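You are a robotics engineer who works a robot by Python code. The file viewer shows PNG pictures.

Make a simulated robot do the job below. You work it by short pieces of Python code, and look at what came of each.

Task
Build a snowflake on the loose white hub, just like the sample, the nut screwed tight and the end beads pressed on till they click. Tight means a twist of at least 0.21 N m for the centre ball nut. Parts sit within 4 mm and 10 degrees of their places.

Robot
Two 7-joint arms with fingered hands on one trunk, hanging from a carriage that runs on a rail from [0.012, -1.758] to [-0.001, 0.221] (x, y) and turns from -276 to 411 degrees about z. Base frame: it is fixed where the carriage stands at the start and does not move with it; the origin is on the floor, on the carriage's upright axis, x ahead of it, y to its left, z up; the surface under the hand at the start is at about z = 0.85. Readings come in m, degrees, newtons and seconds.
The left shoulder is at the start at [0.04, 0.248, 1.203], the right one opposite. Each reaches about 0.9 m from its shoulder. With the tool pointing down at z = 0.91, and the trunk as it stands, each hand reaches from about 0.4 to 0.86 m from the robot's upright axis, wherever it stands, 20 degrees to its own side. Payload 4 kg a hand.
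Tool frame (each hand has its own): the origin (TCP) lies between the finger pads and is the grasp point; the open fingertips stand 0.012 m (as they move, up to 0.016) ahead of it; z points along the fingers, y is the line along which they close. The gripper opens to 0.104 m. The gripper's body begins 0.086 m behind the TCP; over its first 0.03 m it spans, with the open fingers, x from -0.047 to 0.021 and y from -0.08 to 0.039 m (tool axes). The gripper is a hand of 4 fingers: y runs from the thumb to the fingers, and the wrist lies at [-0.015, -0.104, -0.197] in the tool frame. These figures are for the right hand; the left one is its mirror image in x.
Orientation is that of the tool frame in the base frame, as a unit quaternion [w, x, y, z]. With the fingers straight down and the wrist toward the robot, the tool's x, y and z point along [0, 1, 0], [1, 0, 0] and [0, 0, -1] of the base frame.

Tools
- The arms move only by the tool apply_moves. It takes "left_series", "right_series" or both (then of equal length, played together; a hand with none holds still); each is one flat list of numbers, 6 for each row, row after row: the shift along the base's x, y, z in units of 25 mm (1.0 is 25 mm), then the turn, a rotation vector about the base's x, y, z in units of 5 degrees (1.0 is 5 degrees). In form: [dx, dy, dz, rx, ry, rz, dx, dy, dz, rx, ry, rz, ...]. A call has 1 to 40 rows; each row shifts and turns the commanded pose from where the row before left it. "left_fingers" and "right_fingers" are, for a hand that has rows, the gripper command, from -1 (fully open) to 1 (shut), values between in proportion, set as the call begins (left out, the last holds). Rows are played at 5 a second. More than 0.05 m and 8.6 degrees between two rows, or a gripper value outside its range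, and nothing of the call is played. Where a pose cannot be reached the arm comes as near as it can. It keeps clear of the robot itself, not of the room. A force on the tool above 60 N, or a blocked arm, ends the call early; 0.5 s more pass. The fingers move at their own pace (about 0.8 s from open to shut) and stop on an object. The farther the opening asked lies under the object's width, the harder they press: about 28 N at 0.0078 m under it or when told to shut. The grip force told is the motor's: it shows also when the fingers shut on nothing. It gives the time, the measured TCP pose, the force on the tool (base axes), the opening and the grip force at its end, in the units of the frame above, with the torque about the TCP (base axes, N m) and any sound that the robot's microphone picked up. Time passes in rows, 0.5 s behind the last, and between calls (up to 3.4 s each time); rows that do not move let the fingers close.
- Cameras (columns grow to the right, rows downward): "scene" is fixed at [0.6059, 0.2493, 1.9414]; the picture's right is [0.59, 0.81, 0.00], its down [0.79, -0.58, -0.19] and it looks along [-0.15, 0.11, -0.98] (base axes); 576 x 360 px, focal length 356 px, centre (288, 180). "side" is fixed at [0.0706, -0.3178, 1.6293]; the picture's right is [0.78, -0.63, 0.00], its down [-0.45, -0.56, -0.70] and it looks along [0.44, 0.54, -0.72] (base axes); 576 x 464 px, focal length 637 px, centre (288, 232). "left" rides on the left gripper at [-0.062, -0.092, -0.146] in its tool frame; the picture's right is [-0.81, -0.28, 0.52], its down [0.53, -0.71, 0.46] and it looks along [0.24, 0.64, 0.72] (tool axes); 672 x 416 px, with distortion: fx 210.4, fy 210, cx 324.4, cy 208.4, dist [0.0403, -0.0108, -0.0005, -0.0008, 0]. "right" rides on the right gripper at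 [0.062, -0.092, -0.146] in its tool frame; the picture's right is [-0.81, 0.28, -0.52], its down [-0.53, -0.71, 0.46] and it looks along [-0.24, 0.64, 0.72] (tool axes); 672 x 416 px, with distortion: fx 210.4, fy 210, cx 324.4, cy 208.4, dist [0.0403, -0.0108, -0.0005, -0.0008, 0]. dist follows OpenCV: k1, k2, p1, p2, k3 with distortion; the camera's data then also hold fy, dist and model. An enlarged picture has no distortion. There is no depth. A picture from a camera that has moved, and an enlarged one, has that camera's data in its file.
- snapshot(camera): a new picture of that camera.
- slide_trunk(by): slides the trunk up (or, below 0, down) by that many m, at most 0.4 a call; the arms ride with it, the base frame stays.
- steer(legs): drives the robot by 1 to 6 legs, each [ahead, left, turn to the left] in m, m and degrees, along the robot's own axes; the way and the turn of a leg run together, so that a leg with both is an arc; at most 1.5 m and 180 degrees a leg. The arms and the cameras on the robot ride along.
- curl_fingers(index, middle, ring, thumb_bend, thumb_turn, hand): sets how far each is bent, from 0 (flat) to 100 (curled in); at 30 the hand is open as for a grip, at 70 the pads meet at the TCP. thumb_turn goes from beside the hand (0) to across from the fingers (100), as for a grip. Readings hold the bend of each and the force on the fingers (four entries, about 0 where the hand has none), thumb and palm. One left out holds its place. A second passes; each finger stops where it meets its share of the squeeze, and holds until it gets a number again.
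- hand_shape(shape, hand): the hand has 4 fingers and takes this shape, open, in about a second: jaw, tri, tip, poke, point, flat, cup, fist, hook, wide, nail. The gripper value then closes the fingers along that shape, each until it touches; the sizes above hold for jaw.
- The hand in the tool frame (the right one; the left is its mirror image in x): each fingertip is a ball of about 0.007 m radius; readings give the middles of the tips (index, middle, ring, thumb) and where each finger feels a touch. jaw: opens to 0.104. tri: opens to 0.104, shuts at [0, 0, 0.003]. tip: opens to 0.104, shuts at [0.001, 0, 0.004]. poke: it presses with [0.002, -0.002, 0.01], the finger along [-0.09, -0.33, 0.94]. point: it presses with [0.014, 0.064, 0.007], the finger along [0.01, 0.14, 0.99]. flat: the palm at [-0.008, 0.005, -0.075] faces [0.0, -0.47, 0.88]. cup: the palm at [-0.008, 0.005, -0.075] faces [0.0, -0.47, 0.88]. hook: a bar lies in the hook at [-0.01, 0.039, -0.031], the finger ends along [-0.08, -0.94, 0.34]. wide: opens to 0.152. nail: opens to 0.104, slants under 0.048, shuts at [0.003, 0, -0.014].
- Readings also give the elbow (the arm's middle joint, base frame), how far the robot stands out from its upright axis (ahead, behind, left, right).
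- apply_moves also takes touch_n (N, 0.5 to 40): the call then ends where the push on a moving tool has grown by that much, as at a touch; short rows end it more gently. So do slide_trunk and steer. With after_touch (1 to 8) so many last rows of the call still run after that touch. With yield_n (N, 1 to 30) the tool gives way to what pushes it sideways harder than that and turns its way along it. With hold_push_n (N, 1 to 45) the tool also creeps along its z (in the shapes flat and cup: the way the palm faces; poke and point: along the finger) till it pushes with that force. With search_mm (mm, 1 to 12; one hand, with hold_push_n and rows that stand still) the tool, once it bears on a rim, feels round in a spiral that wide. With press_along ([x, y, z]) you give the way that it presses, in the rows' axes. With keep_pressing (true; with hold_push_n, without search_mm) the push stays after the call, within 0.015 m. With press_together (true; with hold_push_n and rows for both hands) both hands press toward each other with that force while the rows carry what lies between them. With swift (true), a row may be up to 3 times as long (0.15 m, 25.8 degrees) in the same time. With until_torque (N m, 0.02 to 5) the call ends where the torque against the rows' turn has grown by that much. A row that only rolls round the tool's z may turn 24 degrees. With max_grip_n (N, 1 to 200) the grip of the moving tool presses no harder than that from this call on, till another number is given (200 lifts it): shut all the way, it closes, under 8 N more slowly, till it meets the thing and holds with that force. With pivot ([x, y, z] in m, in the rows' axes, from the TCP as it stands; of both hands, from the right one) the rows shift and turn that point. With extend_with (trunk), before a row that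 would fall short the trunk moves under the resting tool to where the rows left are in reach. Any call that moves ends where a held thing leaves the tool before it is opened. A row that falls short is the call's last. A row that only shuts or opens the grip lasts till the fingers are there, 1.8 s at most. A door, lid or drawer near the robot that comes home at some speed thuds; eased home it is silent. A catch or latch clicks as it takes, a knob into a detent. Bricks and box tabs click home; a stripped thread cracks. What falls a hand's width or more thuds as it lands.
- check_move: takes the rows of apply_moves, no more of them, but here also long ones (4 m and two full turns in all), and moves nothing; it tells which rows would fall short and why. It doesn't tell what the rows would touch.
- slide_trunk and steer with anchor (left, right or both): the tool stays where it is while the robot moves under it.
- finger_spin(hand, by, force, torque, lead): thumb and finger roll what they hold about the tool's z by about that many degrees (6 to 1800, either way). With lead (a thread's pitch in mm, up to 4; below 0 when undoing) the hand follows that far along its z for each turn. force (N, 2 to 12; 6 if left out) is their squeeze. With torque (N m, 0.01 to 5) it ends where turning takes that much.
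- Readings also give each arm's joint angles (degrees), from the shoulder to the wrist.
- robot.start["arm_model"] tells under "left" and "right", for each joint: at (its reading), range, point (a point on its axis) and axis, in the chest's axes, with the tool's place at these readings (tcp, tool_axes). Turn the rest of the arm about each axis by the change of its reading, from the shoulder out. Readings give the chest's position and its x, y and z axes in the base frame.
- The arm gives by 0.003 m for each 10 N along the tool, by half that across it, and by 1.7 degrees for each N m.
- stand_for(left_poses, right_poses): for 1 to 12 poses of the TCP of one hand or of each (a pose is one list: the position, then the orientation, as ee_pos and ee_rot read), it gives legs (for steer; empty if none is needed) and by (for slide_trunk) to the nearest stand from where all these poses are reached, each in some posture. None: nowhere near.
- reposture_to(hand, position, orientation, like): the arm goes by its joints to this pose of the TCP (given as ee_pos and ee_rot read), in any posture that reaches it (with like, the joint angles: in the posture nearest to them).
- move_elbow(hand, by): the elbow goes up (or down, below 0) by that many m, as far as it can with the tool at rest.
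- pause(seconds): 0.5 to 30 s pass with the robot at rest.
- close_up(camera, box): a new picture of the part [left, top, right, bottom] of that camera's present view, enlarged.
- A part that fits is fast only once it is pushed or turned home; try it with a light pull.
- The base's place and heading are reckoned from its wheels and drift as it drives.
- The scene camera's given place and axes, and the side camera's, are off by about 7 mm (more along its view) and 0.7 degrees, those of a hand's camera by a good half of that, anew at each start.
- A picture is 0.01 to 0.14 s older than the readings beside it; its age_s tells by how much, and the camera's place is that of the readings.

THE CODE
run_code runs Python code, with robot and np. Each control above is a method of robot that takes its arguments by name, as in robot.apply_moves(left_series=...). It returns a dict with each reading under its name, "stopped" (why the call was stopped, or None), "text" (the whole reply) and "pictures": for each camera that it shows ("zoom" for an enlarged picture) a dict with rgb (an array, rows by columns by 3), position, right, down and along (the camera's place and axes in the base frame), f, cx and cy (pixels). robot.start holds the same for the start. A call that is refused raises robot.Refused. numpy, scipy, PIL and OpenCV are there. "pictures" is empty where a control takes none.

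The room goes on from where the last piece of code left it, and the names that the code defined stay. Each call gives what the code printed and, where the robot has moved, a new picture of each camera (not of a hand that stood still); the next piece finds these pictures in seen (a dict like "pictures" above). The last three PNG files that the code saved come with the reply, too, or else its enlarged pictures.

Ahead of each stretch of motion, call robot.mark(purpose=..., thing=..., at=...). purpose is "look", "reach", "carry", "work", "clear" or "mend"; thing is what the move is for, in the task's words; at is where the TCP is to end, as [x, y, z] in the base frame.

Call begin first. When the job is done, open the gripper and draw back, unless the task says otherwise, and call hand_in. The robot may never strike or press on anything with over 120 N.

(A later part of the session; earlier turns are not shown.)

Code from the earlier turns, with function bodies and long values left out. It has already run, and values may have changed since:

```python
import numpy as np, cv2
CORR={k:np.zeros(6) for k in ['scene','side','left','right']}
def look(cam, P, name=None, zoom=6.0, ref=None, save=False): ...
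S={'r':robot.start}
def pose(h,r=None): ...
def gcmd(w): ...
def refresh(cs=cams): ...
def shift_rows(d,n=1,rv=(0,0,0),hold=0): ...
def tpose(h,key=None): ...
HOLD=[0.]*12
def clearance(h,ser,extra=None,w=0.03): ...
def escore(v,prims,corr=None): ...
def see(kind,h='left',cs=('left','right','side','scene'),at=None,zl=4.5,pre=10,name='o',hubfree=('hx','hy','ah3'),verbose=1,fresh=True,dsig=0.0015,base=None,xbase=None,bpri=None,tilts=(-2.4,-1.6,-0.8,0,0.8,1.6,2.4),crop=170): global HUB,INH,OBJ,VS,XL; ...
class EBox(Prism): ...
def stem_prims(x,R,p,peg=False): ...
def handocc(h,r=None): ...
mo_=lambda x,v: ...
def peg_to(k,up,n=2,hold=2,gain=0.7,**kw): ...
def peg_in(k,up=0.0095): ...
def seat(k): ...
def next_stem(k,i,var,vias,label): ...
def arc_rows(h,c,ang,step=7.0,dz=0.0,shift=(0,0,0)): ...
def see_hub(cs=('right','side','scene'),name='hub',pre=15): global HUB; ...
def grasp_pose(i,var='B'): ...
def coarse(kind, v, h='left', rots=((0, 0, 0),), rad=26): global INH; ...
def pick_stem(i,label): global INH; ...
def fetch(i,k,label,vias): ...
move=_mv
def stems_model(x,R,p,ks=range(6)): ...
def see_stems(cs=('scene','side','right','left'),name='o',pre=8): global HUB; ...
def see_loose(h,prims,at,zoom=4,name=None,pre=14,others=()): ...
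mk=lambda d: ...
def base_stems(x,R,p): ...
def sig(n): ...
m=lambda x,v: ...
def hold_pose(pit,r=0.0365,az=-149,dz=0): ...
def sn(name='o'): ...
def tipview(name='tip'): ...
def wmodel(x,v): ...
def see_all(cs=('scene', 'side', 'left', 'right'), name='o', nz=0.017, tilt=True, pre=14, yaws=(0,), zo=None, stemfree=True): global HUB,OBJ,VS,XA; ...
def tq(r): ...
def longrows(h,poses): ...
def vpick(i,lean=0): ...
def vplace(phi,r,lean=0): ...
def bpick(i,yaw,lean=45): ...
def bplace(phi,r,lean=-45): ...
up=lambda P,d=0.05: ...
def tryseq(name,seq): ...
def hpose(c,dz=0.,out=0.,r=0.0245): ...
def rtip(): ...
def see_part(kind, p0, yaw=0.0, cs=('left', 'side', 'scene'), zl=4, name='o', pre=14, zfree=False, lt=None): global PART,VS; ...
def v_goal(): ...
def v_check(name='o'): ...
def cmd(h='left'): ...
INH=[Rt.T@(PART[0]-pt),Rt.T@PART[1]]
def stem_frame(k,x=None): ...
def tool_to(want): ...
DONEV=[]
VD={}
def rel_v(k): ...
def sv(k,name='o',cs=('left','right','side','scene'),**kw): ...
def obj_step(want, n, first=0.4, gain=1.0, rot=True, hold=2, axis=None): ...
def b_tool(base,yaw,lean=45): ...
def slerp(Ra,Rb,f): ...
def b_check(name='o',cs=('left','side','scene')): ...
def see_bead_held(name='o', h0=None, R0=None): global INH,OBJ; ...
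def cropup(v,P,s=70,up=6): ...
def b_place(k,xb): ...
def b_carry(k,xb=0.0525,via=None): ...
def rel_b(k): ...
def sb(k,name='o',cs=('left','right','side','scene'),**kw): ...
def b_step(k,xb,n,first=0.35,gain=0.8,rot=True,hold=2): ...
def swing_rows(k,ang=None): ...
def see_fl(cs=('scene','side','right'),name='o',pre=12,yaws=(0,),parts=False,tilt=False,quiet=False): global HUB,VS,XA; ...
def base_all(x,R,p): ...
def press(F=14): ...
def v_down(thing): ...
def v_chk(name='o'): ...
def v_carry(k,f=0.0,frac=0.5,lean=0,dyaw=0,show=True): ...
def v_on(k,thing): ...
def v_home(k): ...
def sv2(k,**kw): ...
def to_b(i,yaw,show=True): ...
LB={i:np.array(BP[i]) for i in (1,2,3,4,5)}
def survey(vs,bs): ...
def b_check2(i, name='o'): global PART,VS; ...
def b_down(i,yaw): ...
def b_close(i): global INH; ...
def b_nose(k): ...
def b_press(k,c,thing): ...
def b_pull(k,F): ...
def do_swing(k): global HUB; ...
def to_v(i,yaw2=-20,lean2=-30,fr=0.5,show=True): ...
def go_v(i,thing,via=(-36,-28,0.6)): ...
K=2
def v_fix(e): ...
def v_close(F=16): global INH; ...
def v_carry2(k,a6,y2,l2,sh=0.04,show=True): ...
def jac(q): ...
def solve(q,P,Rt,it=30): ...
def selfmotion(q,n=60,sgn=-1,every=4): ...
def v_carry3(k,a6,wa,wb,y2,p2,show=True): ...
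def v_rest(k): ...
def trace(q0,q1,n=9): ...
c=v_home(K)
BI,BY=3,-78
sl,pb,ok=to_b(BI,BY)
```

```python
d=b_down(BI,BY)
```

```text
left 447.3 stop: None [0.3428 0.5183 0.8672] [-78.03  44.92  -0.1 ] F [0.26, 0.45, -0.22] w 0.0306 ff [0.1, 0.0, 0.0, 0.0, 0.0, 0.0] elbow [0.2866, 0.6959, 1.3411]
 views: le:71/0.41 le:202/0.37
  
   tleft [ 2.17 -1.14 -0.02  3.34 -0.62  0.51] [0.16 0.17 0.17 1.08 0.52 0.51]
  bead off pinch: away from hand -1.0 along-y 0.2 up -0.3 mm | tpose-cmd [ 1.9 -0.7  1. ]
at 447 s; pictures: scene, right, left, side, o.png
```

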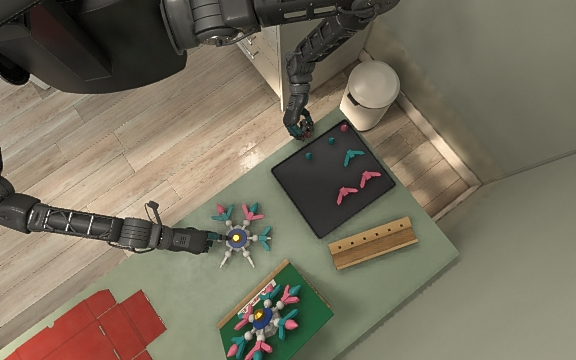

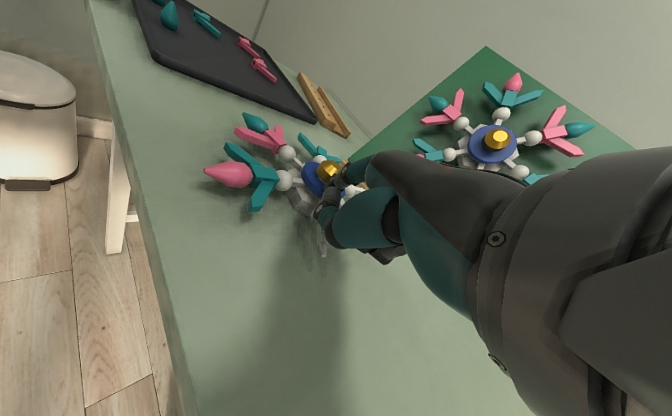

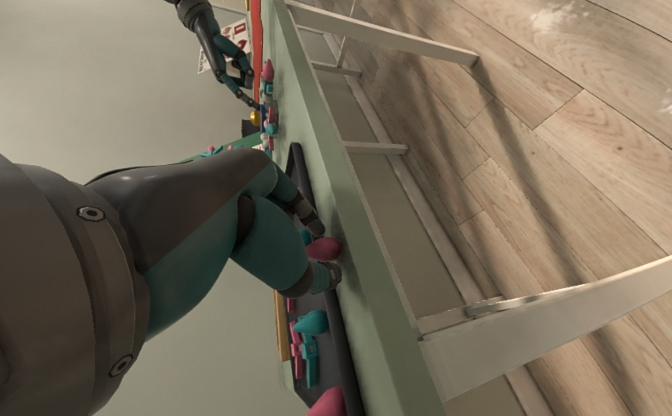

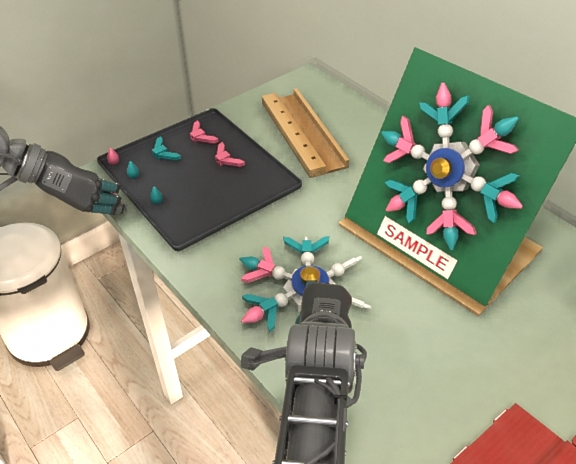

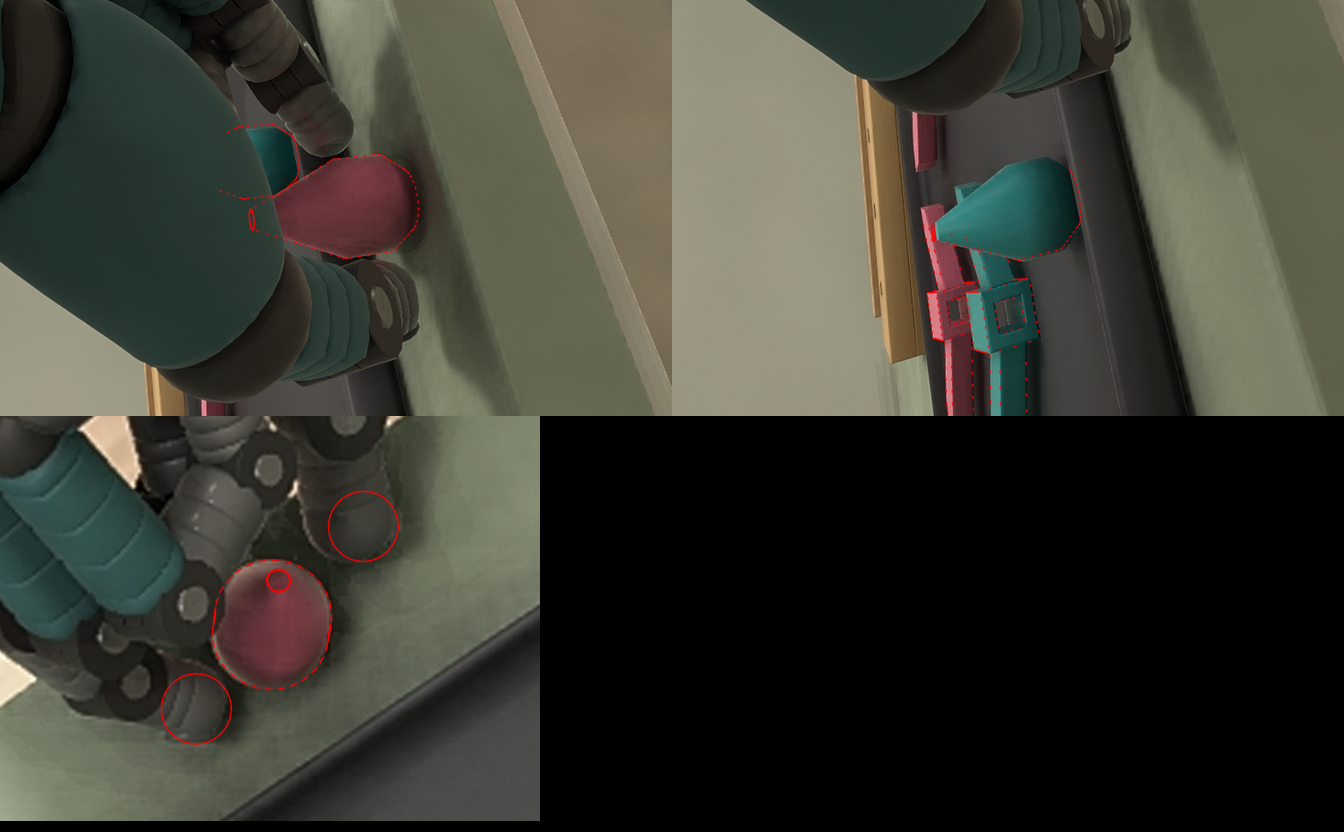

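```python
b_close(BI)
print(S['r']['left_width'],INH[0])
sl,pw,Rw=b_carry(K)
```

```text
left 449.1 stop: None [0.3428 0.5183 0.8672] [-78.05  44.77  -0.08] F [-0.09, 0.11, -0.26] w 0.017 ff [6.0, 0.0, 0.0, 0.1, 5.9, 0.0] elbow [0.2866, 0.6959, 1.3411]
[0.0007 0.014  0.0043] [-0.0006 -0.0159  0.0033] [[-0.0003, 0.0108, 0.004], None, None, [-0.0005, -0.0101, 0.0031]]
0.017 [-0.0109  0.0005  0.0119]
16 [0.5571 0.2477 0.8737] [-37.25 -45.13  -0.  ]
 easel clearance min 0.030 (row 15 of 16); hand body above table 0.011
 check: every row is in reach
left fingertips at the last pose, as now bent (base frame): [[0.556, 0.223, 0.871], [0.571, 0.271, 0.906], [0.578, 0.287, 0.901], [0.532, 0.241, 0.872]]
at 449 s; pictures: scene, left, side, pinch.png
```

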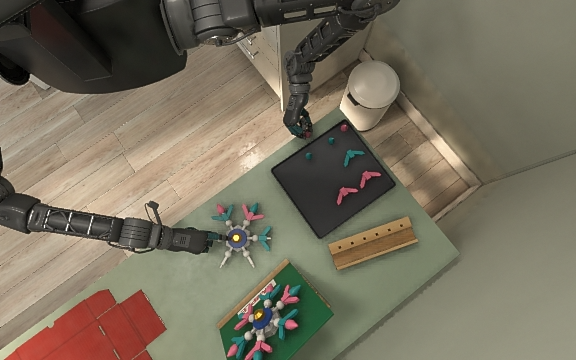

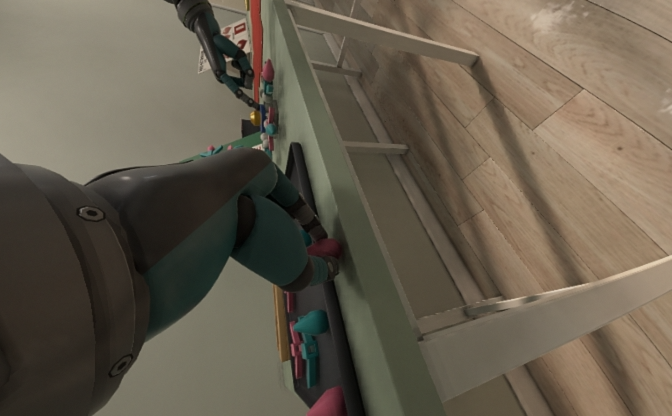

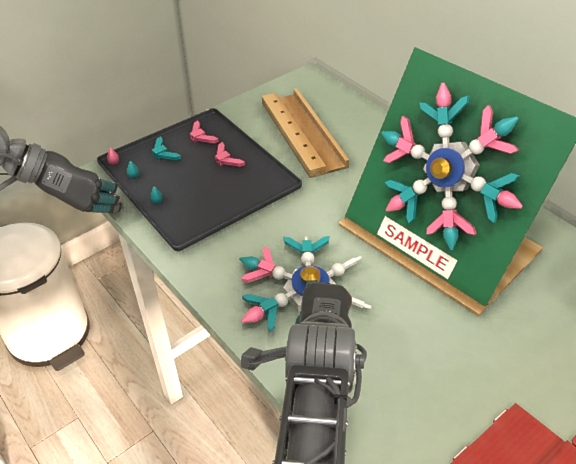

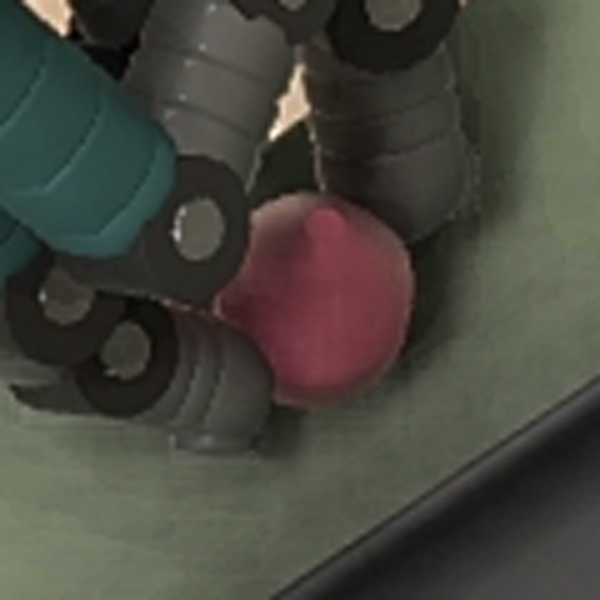

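```python
INH[0][1]=0.0004
robot.mark(purpose='carry',thing='pink end bead',at=list(pw))
r=move(left_series=sl+HOLD); print(r['left_joint angles'])
del LB[BI]
c,a=sb(K)
```

```text
left 454.6 stop: None [0.5567 0.2479 0.874 ] [-37.24 -44.8   -0.1 ] F [-0.2, -0.12, -0.1] w 0.0166 ff [5.6, 0.0, 0.1, 0.0, 5.8, 0.0] elbow [0.3708, 0.6183, 1.2283]
[53.4, 67.4, -95.3, 87.0, -12.8, 24.4, 128.7]
 views: le:709/0.41 ri:383/0.47 si:494/0.47 sc:982/0.34
  ox=544.95(0.19), oy=233.48(0.18), oz=874.30(0.26), ao1=1.36(1.66), ao2=-1.06(2.08), ao3=1.63(0.48), odep=-1.71(1.12), hx=484.95(0.13), hy=149.44(0.14), ah3=-0.60(0.02)
  search -0.8 mm 0.0 deg (score 2.51 vs mean 2.13); hub [0.485  0.1494 0.8692] [-65.65   0.     0.  ] in tool [-0.0124 -0.0013  0.0117]
  bead base [49.8  3.4  1.3] axis yaw 2.2 up 2.2 | tpose-cmd [-0.8 -1.5  0.3]
at 455 s; pictures: scene, right, left, side, o.png
```

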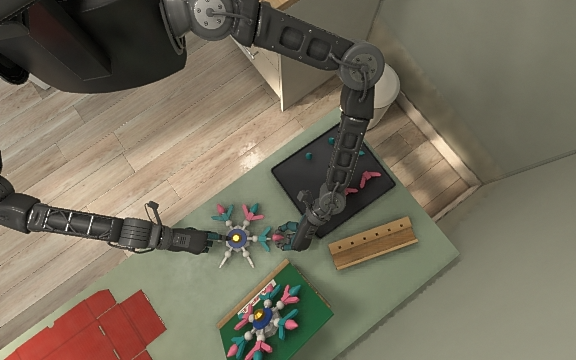

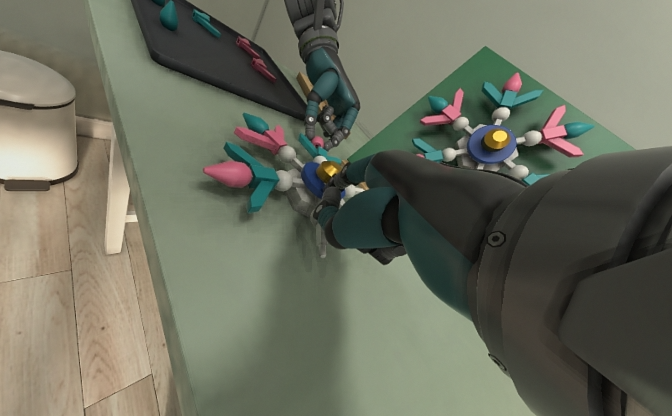

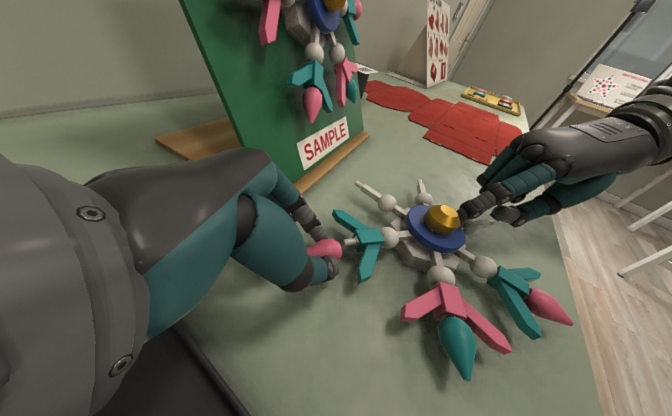

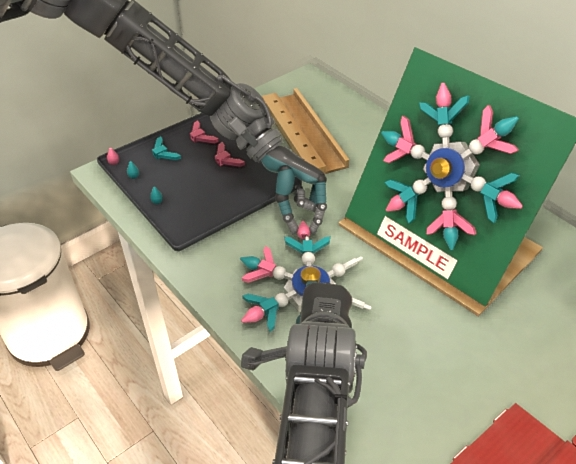

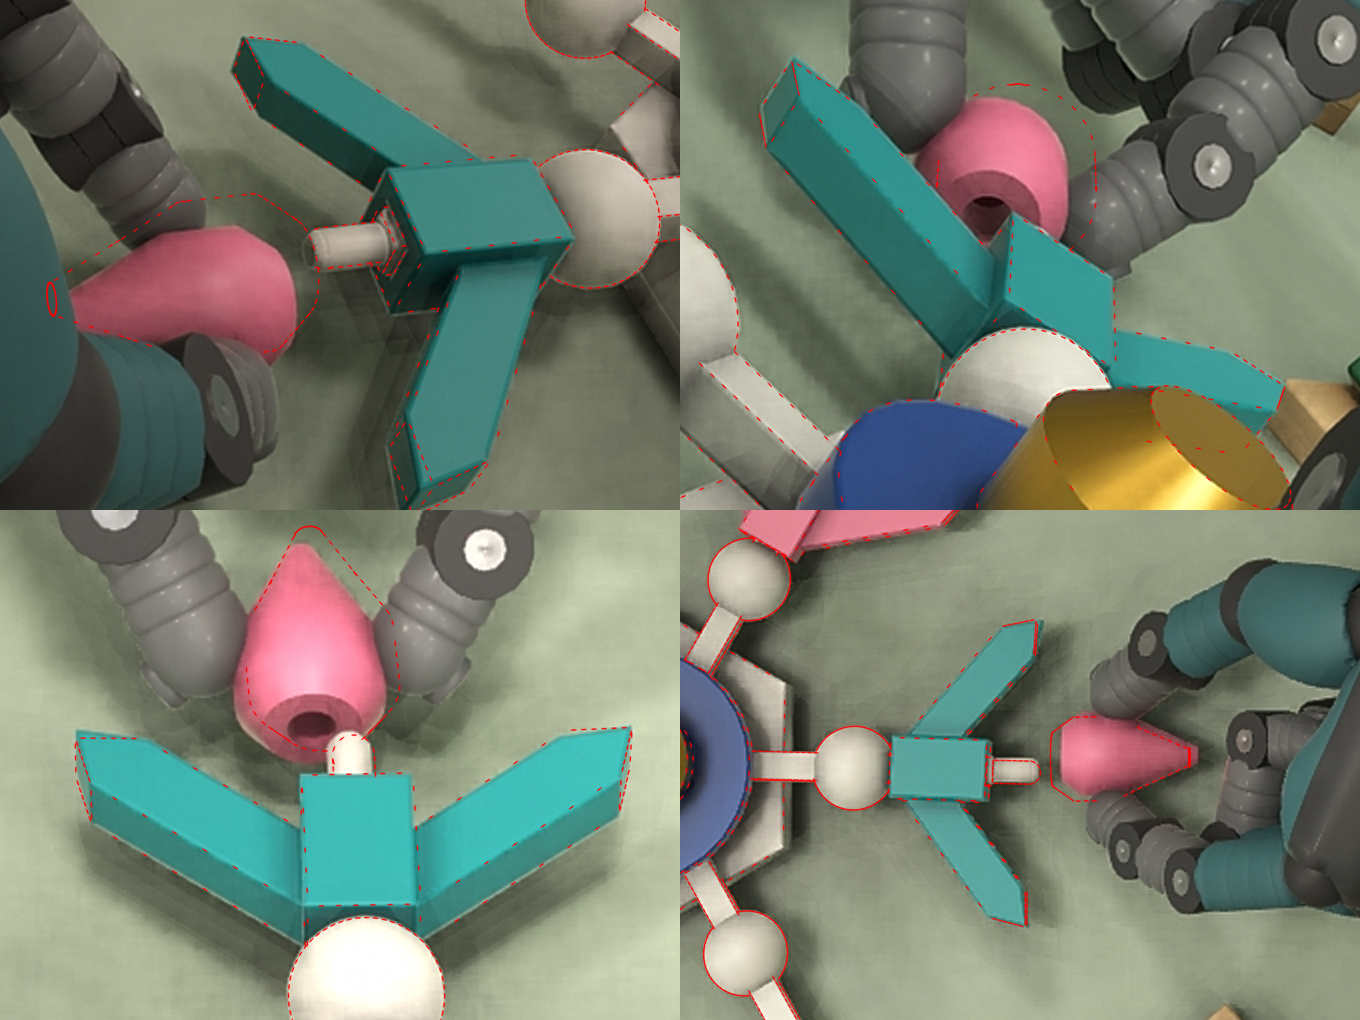

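```python
def sb2(k,**kw):
    b,Rs_=stem_frame(k); refresh(['left']); CORR.pop('tleft',None); vl=look('left',b+Rs_@[0.055,0,0],zoom=3.2)
    coarse('bead',vl,rots=((0,0,0),(4,0,0),(-4,0,0))); return sb(k,verbose=1,**kw)
p,R=pose('left'); INH=[np.array([-0.0109,0.0004,0.0119]),INH[1]]
c,a=sb2(K)
```

```text
  coarse [4.7 4.7 4.7] [-0.0077 -0.0029  0.0136] [-37.19  78.04 -89.44]
 views: le:729/0.41 ri:393/0.49 si:524/0.44 sc:1015/0.31
  ox=544.74(0.16), oy=236.23(0.15), oz=870.01(0.14), ao1=0.08(1.55), ao2=-0.07(2.00), ao3=0.66(0.27), odep=-0.86(1.12), hx=484.94(0.13), hy=149.45(0.13), ah3=0.00(0.02)
  search -0.4 mm 1.6 deg (score 4.71 vs mean 3.29); hub [0.4849 0.1495 0.8692] [-65.65   0.     0.  ] in tool [-0.0079 -0.0032  0.0131]
  bead base [51.8  5.2 -3. ] axis yaw 0.8 up 0.2 | tpose-cmd [-0.9 -1.6  0.1]
at 455 s; pictures: o.png
```

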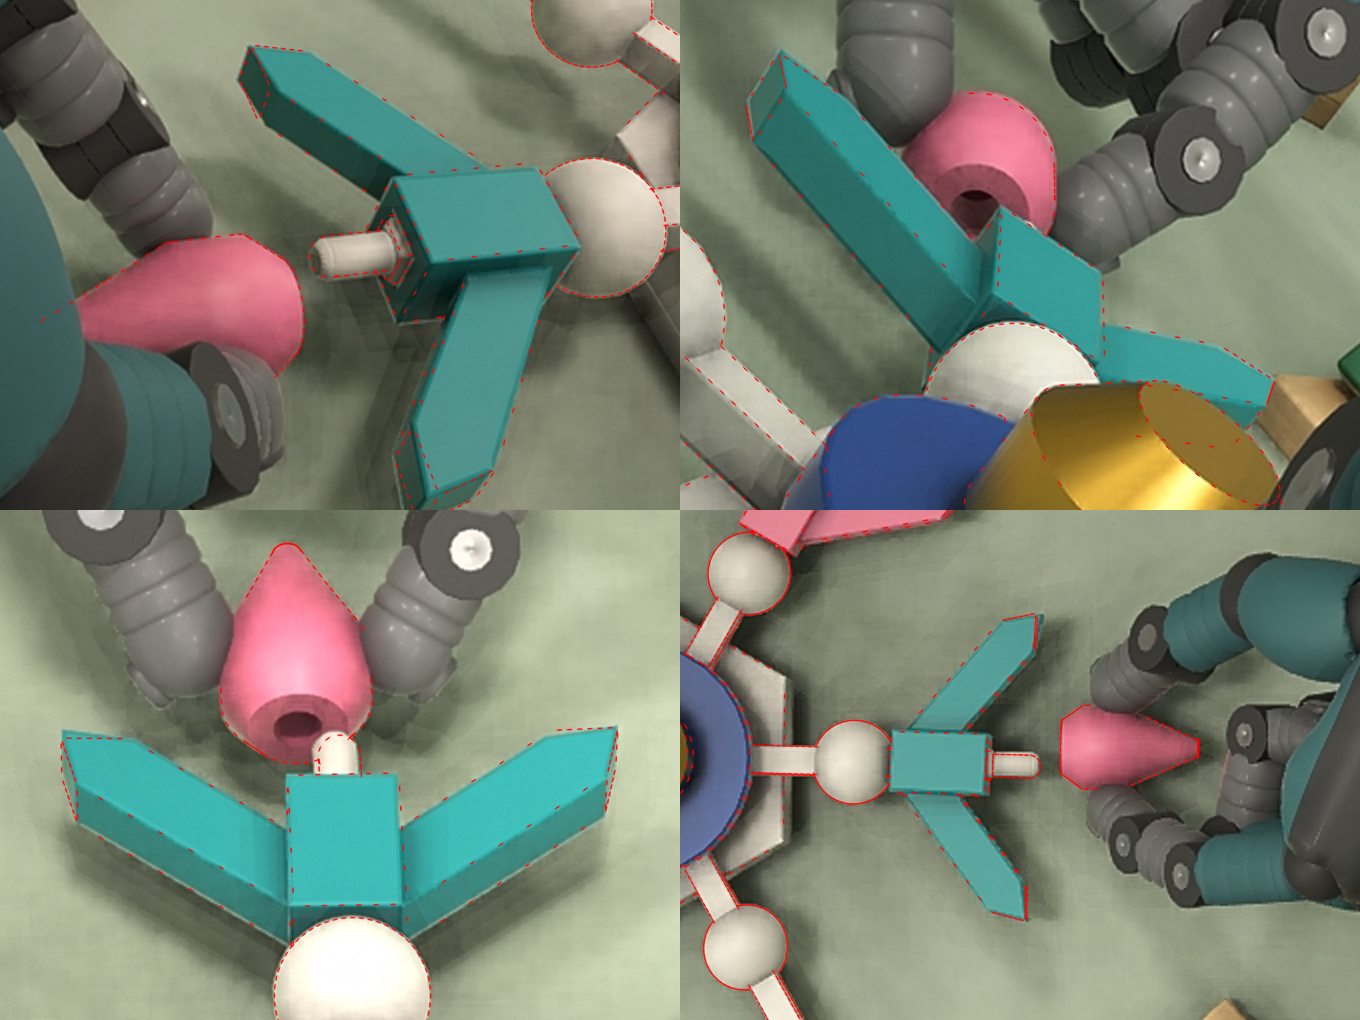

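```python
print(S['r']['left_fingertips'],S['r'].get('left_touch'))
r=move(left_series=b_step(K,0.0497,3,first=0.9,gain=0.9,rot=False),touch_n=3.0)
c,a=sb(K,verbose=0)
```

```text
[[0.0007, 0.014, 0.0043], [0.0099, -0.0026, -0.0583], [0.0254, -0.005, -0.0653], [0.0, -0.0161, 0.0014]] [[-0.0001, 0.01, 0.0046], None, None, [0.0002, -0.0117, 0.002]]
left 455.7 stop: None [0.5605 0.2448 0.8772] [-37.25 -44.72   0.01] F [-0.38, 0.22, 0.22] w 0.0166 ff [5.6, 0.1, 0.1, 0.1, 5.7, 0.1] elbow [0.373, 0.6168, 1.2309]
  search 0.2 mm 0.8 deg (score 4.72 vs mean 3.24); hub [0.485  0.1496 0.8692] [-65.73   0.     0.  ] in tool [-0.0098 -0.0022  0.0135]
  bead base [50.9 -0.8  0.4] axis yaw 1.0 up 0.3 | tpose-cmd [ 1.4  0.5 -0.2]
at 456 s; pictures: scene, right, left, side, o.png
```

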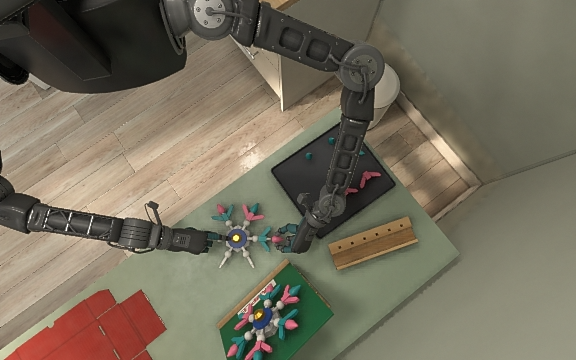

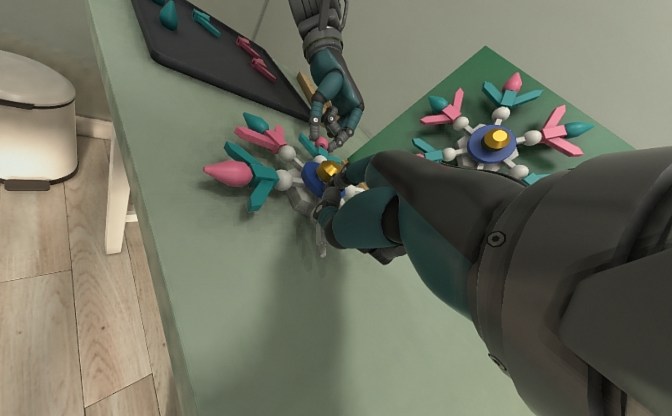

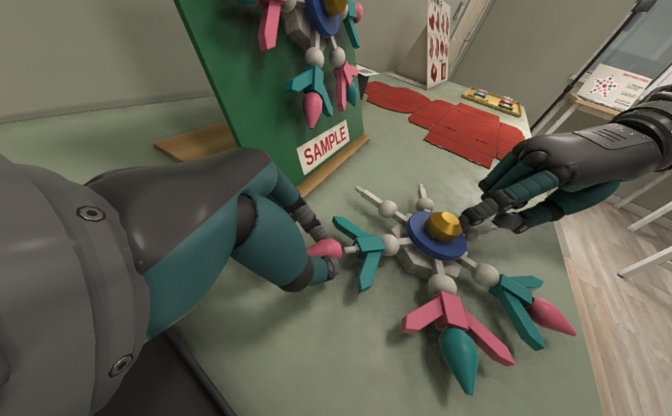

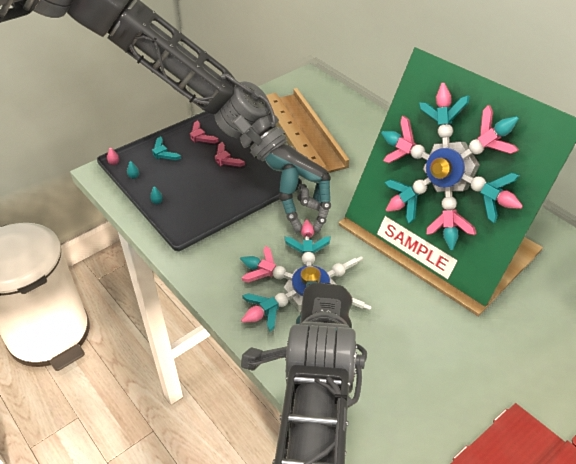

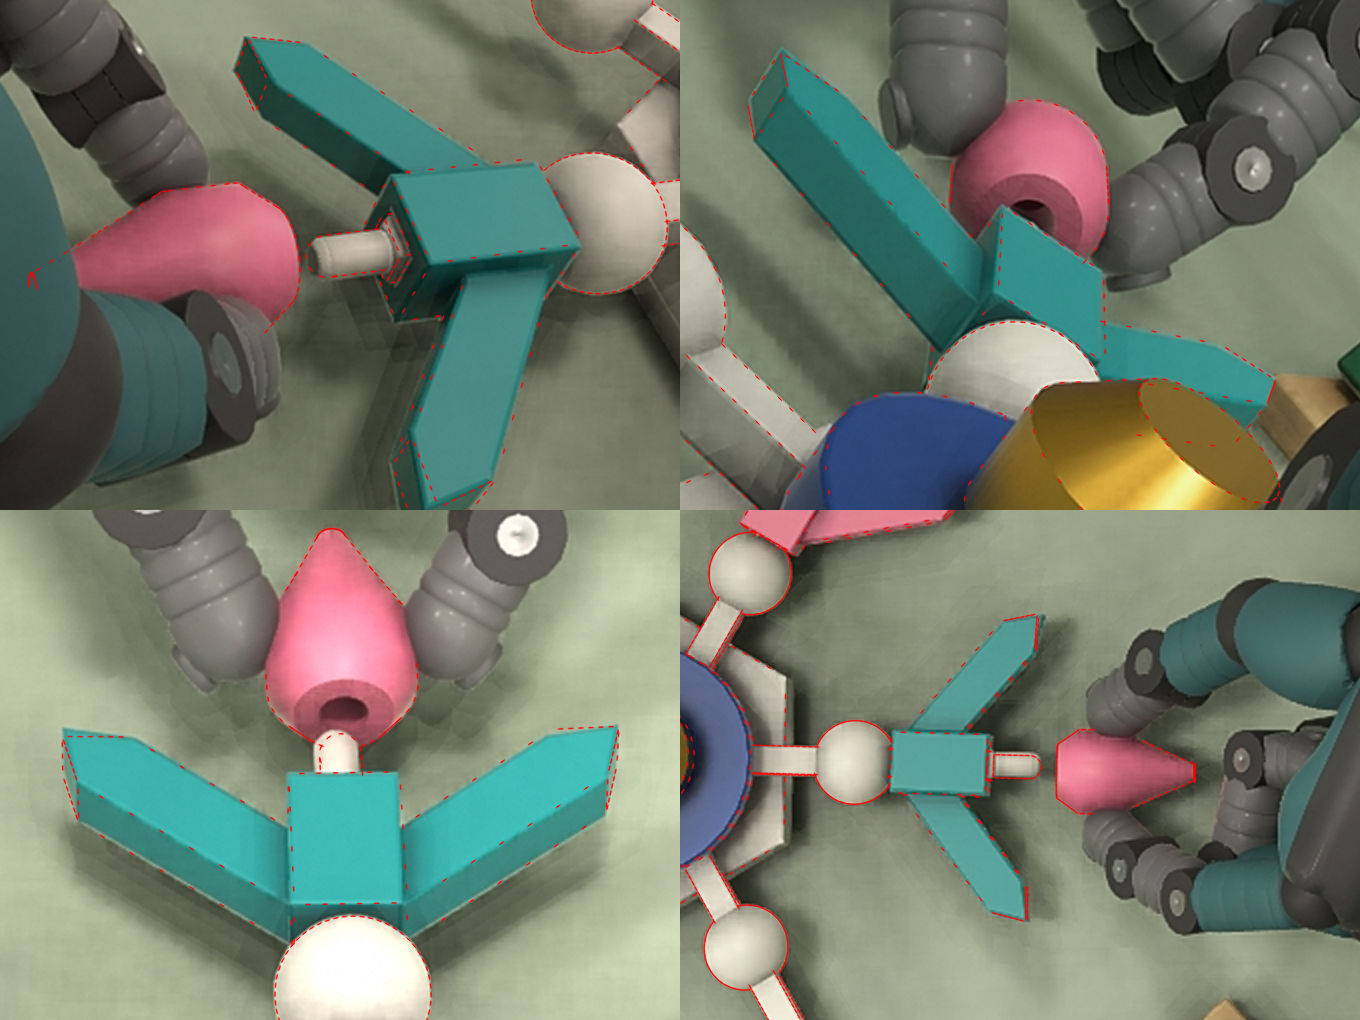

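```python
ok,c=b_nose(K); print(ok)
if ok:
    snapd,c,F=b_press(K,c,'pink end bead')
```

```text
left 457.5 stop: None [0.5568 0.2394 0.8756] [-37.25 -44.72   0.01] F [-0.05, 0.11, 0.46] w 0.0148 ff [5.9, 0.0, 0.1, 0.1, 6.3, 0.0] elbow [0.373, 0.6168, 1.2309]
  search -0.4 mm 0.8 deg (score 4.77 vs mean 3.30); hub [0.4848 0.1494 0.8692] [-66.2   0.    0. ] in tool [-0.0113 -0.0021  0.0133]
  bead base [45.   0.  -0.4] axis yaw 1.0 up 0.3 | tpose-cmd [ 2.4  1.1 -1.9]
True
left 460.1 stop: None [0.5487 0.2315 0.8777] [-37.27 -44.71  -0.16] F [1.67, 2.69, 2.84] w 0.015 ff [13.3, 0.1, 0.0, 0.0, 13.6, 0.0] elbow [0.3734, 0.6139, 1.2328]
   | heard: snap
  axial force 3.1 snap True
  search 1.2 mm -1.6 deg (score 3.49 vs mean 3.00); hub [0.4843 0.1484 0.8692] [-65.86   0.     0.  ] in tool [-0.0098 -0.0024  0.0144]
  bead base [33.6  1.3  1. ] axis yaw -1.9 up 0.4 | tpose-cmd [1.3 1.8 1. ]
at 460 s; pictures: scene, right, left, side, o.png
```

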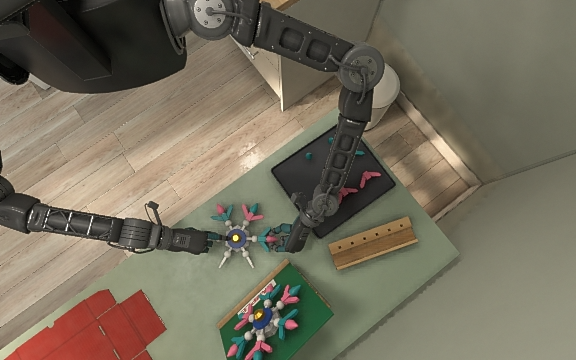

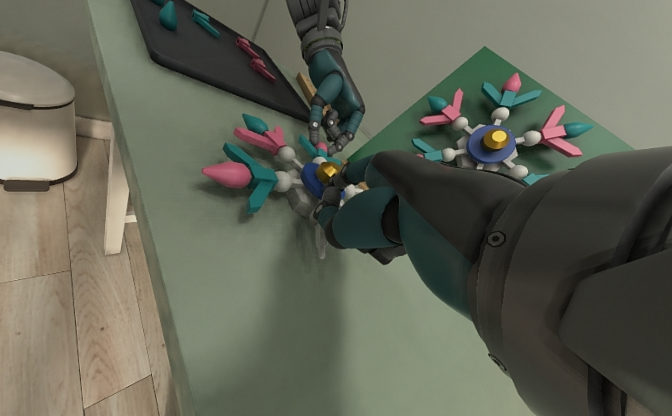

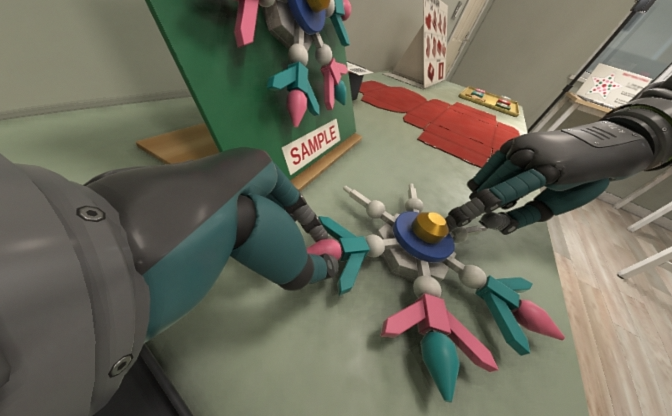

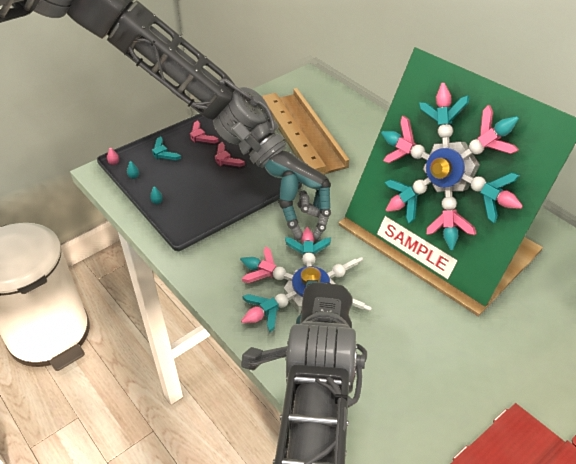

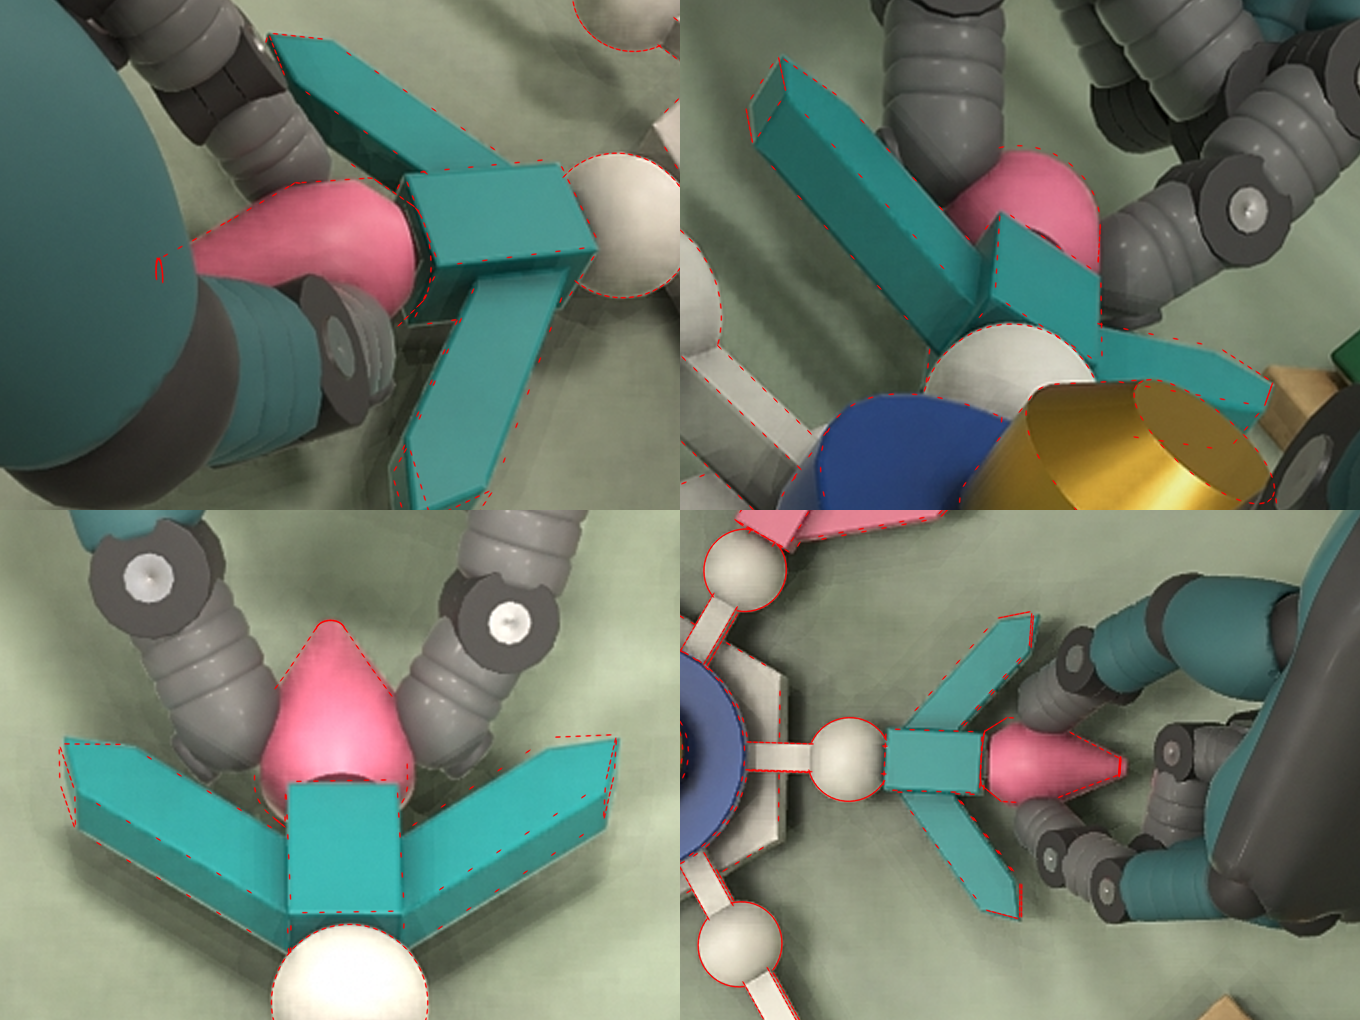

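```python
b,Rs_=stem_frame(K); p,R=tpose('left'); INH[0]=R.T@(b+Rs_[:,0]*0.035-p)
c=b_pull(K,F)
```

```text
left 461.5 stop: None [0.5509 0.2332 0.8779] [-37.24 -44.8   -0.1 ] F [0.5, -0.58, 2.07] w 0.0151 ff [13.3, 0.0, 0.1, 0.1, 12.5, 0.1] elbow [0.3734, 0.6139, 1.2328]
  pull force -0.1
  search 1.2 mm 0.8 deg (score 4.77 vs mean 3.36); hub [0.4851 0.1494 0.8692] [-66.41   0.     0.  ] in tool [-0.0088 -0.0014  0.0156]
  bead base [35.4  0.4  0.2] axis yaw 0.4 up -0.9 | tpose-cmd [ 0.8 -0.1  1.8]
at 462 s; pictures: scene, right, side, pull.png
```

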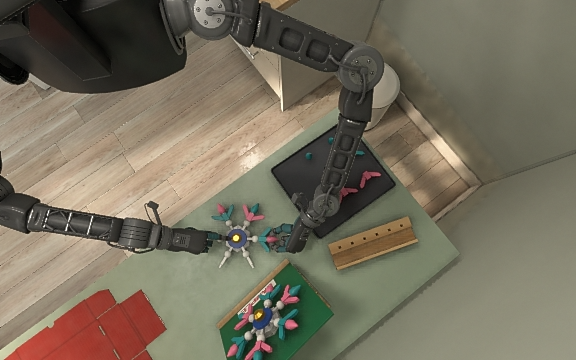

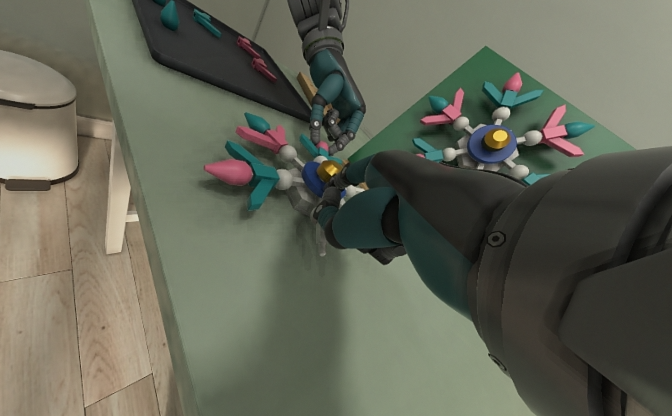

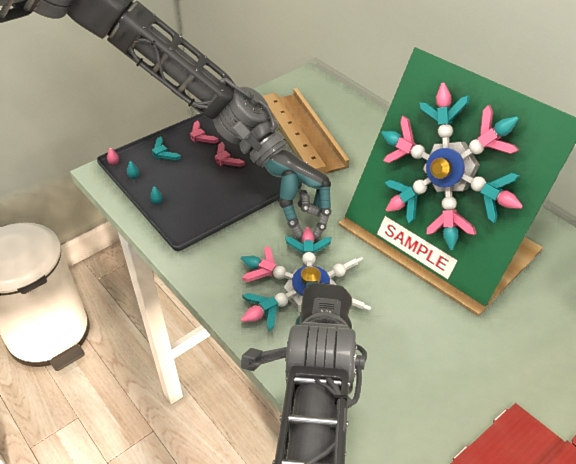

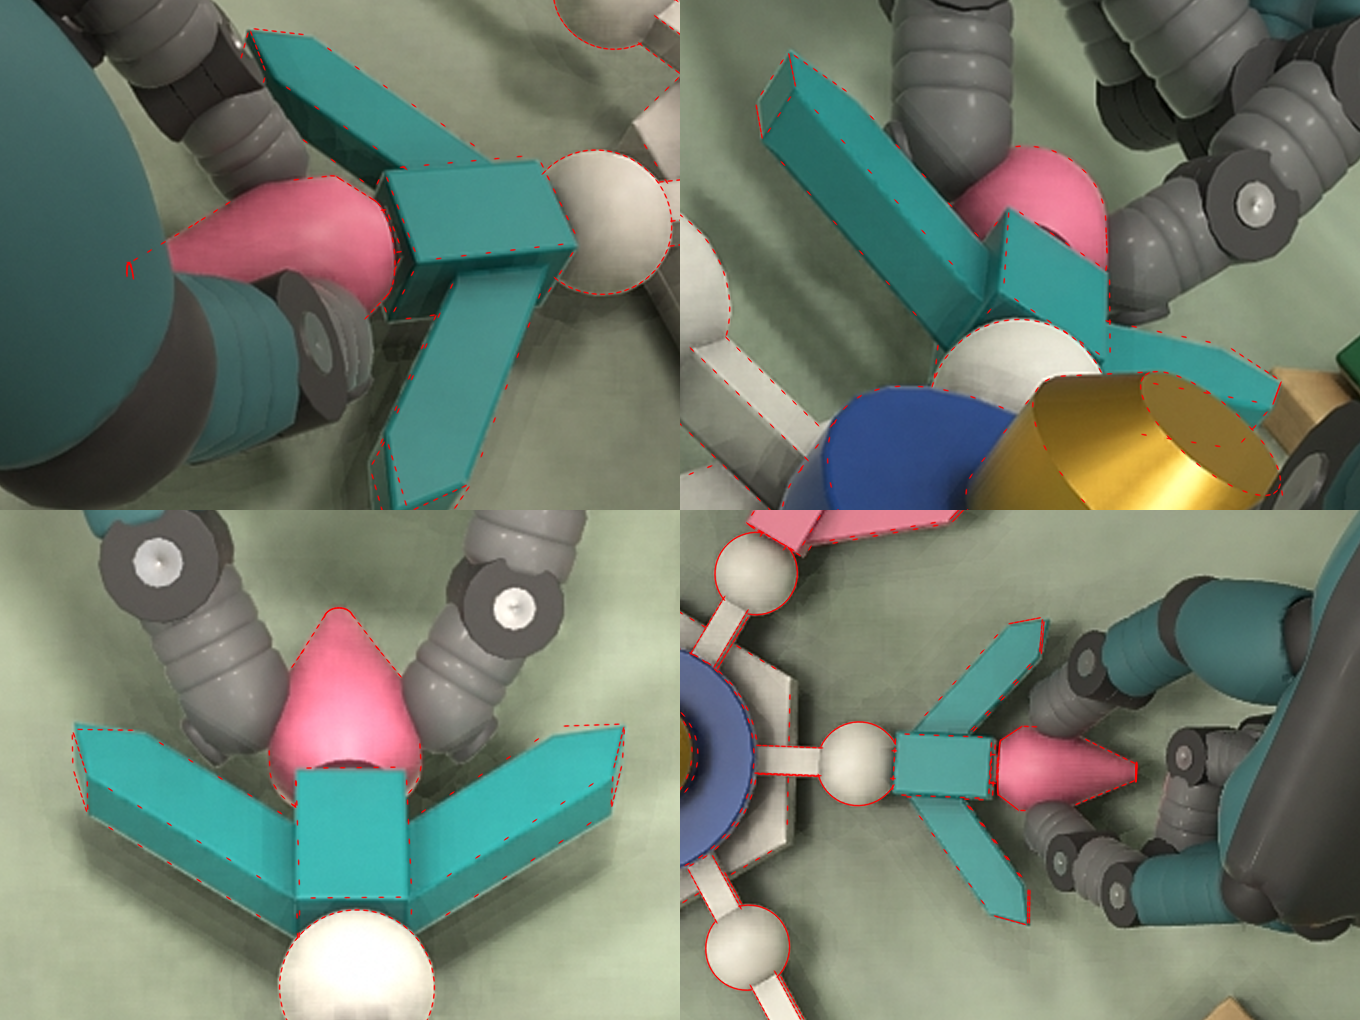

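```python
b,Rs_=stem_frame(K); u=Rs_[:,0]
r=move(left_series=shift_rows(u*0.003+[0,0,0.0006],2,hold=2)); print('  pull force %.1f'%(np.array(r['left_mean force'])@u))
c,a=sb(K,verbose=0,name='pull')
```

```text
left 462.8 stop: None [0.5515 0.2357 0.877 ] [-37.24 -44.8   -0.1 ] F [-0.73, -2.06, 0.04] w 0.0151 ff [12.3, 0.1, 0.0, 0.1, 11.7, 0.0] elbow [0.3734, 0.6139, 1.2328]
  pull force -2.1
  search -0.6 mm 0.8 deg (score 4.69 vs mean 3.39); hub [0.4861 0.1514 0.8692] [-66.43   0.     0.  ] in tool [-0.01   -0.0007  0.0143]
  bead base [35.4  0.4  0.4] axis yaw 0.5 up -0.4 | tpose-cmd [-0.7 -0.1 -0.4]
at 463 s; pictures: scene, side, pull.png
```

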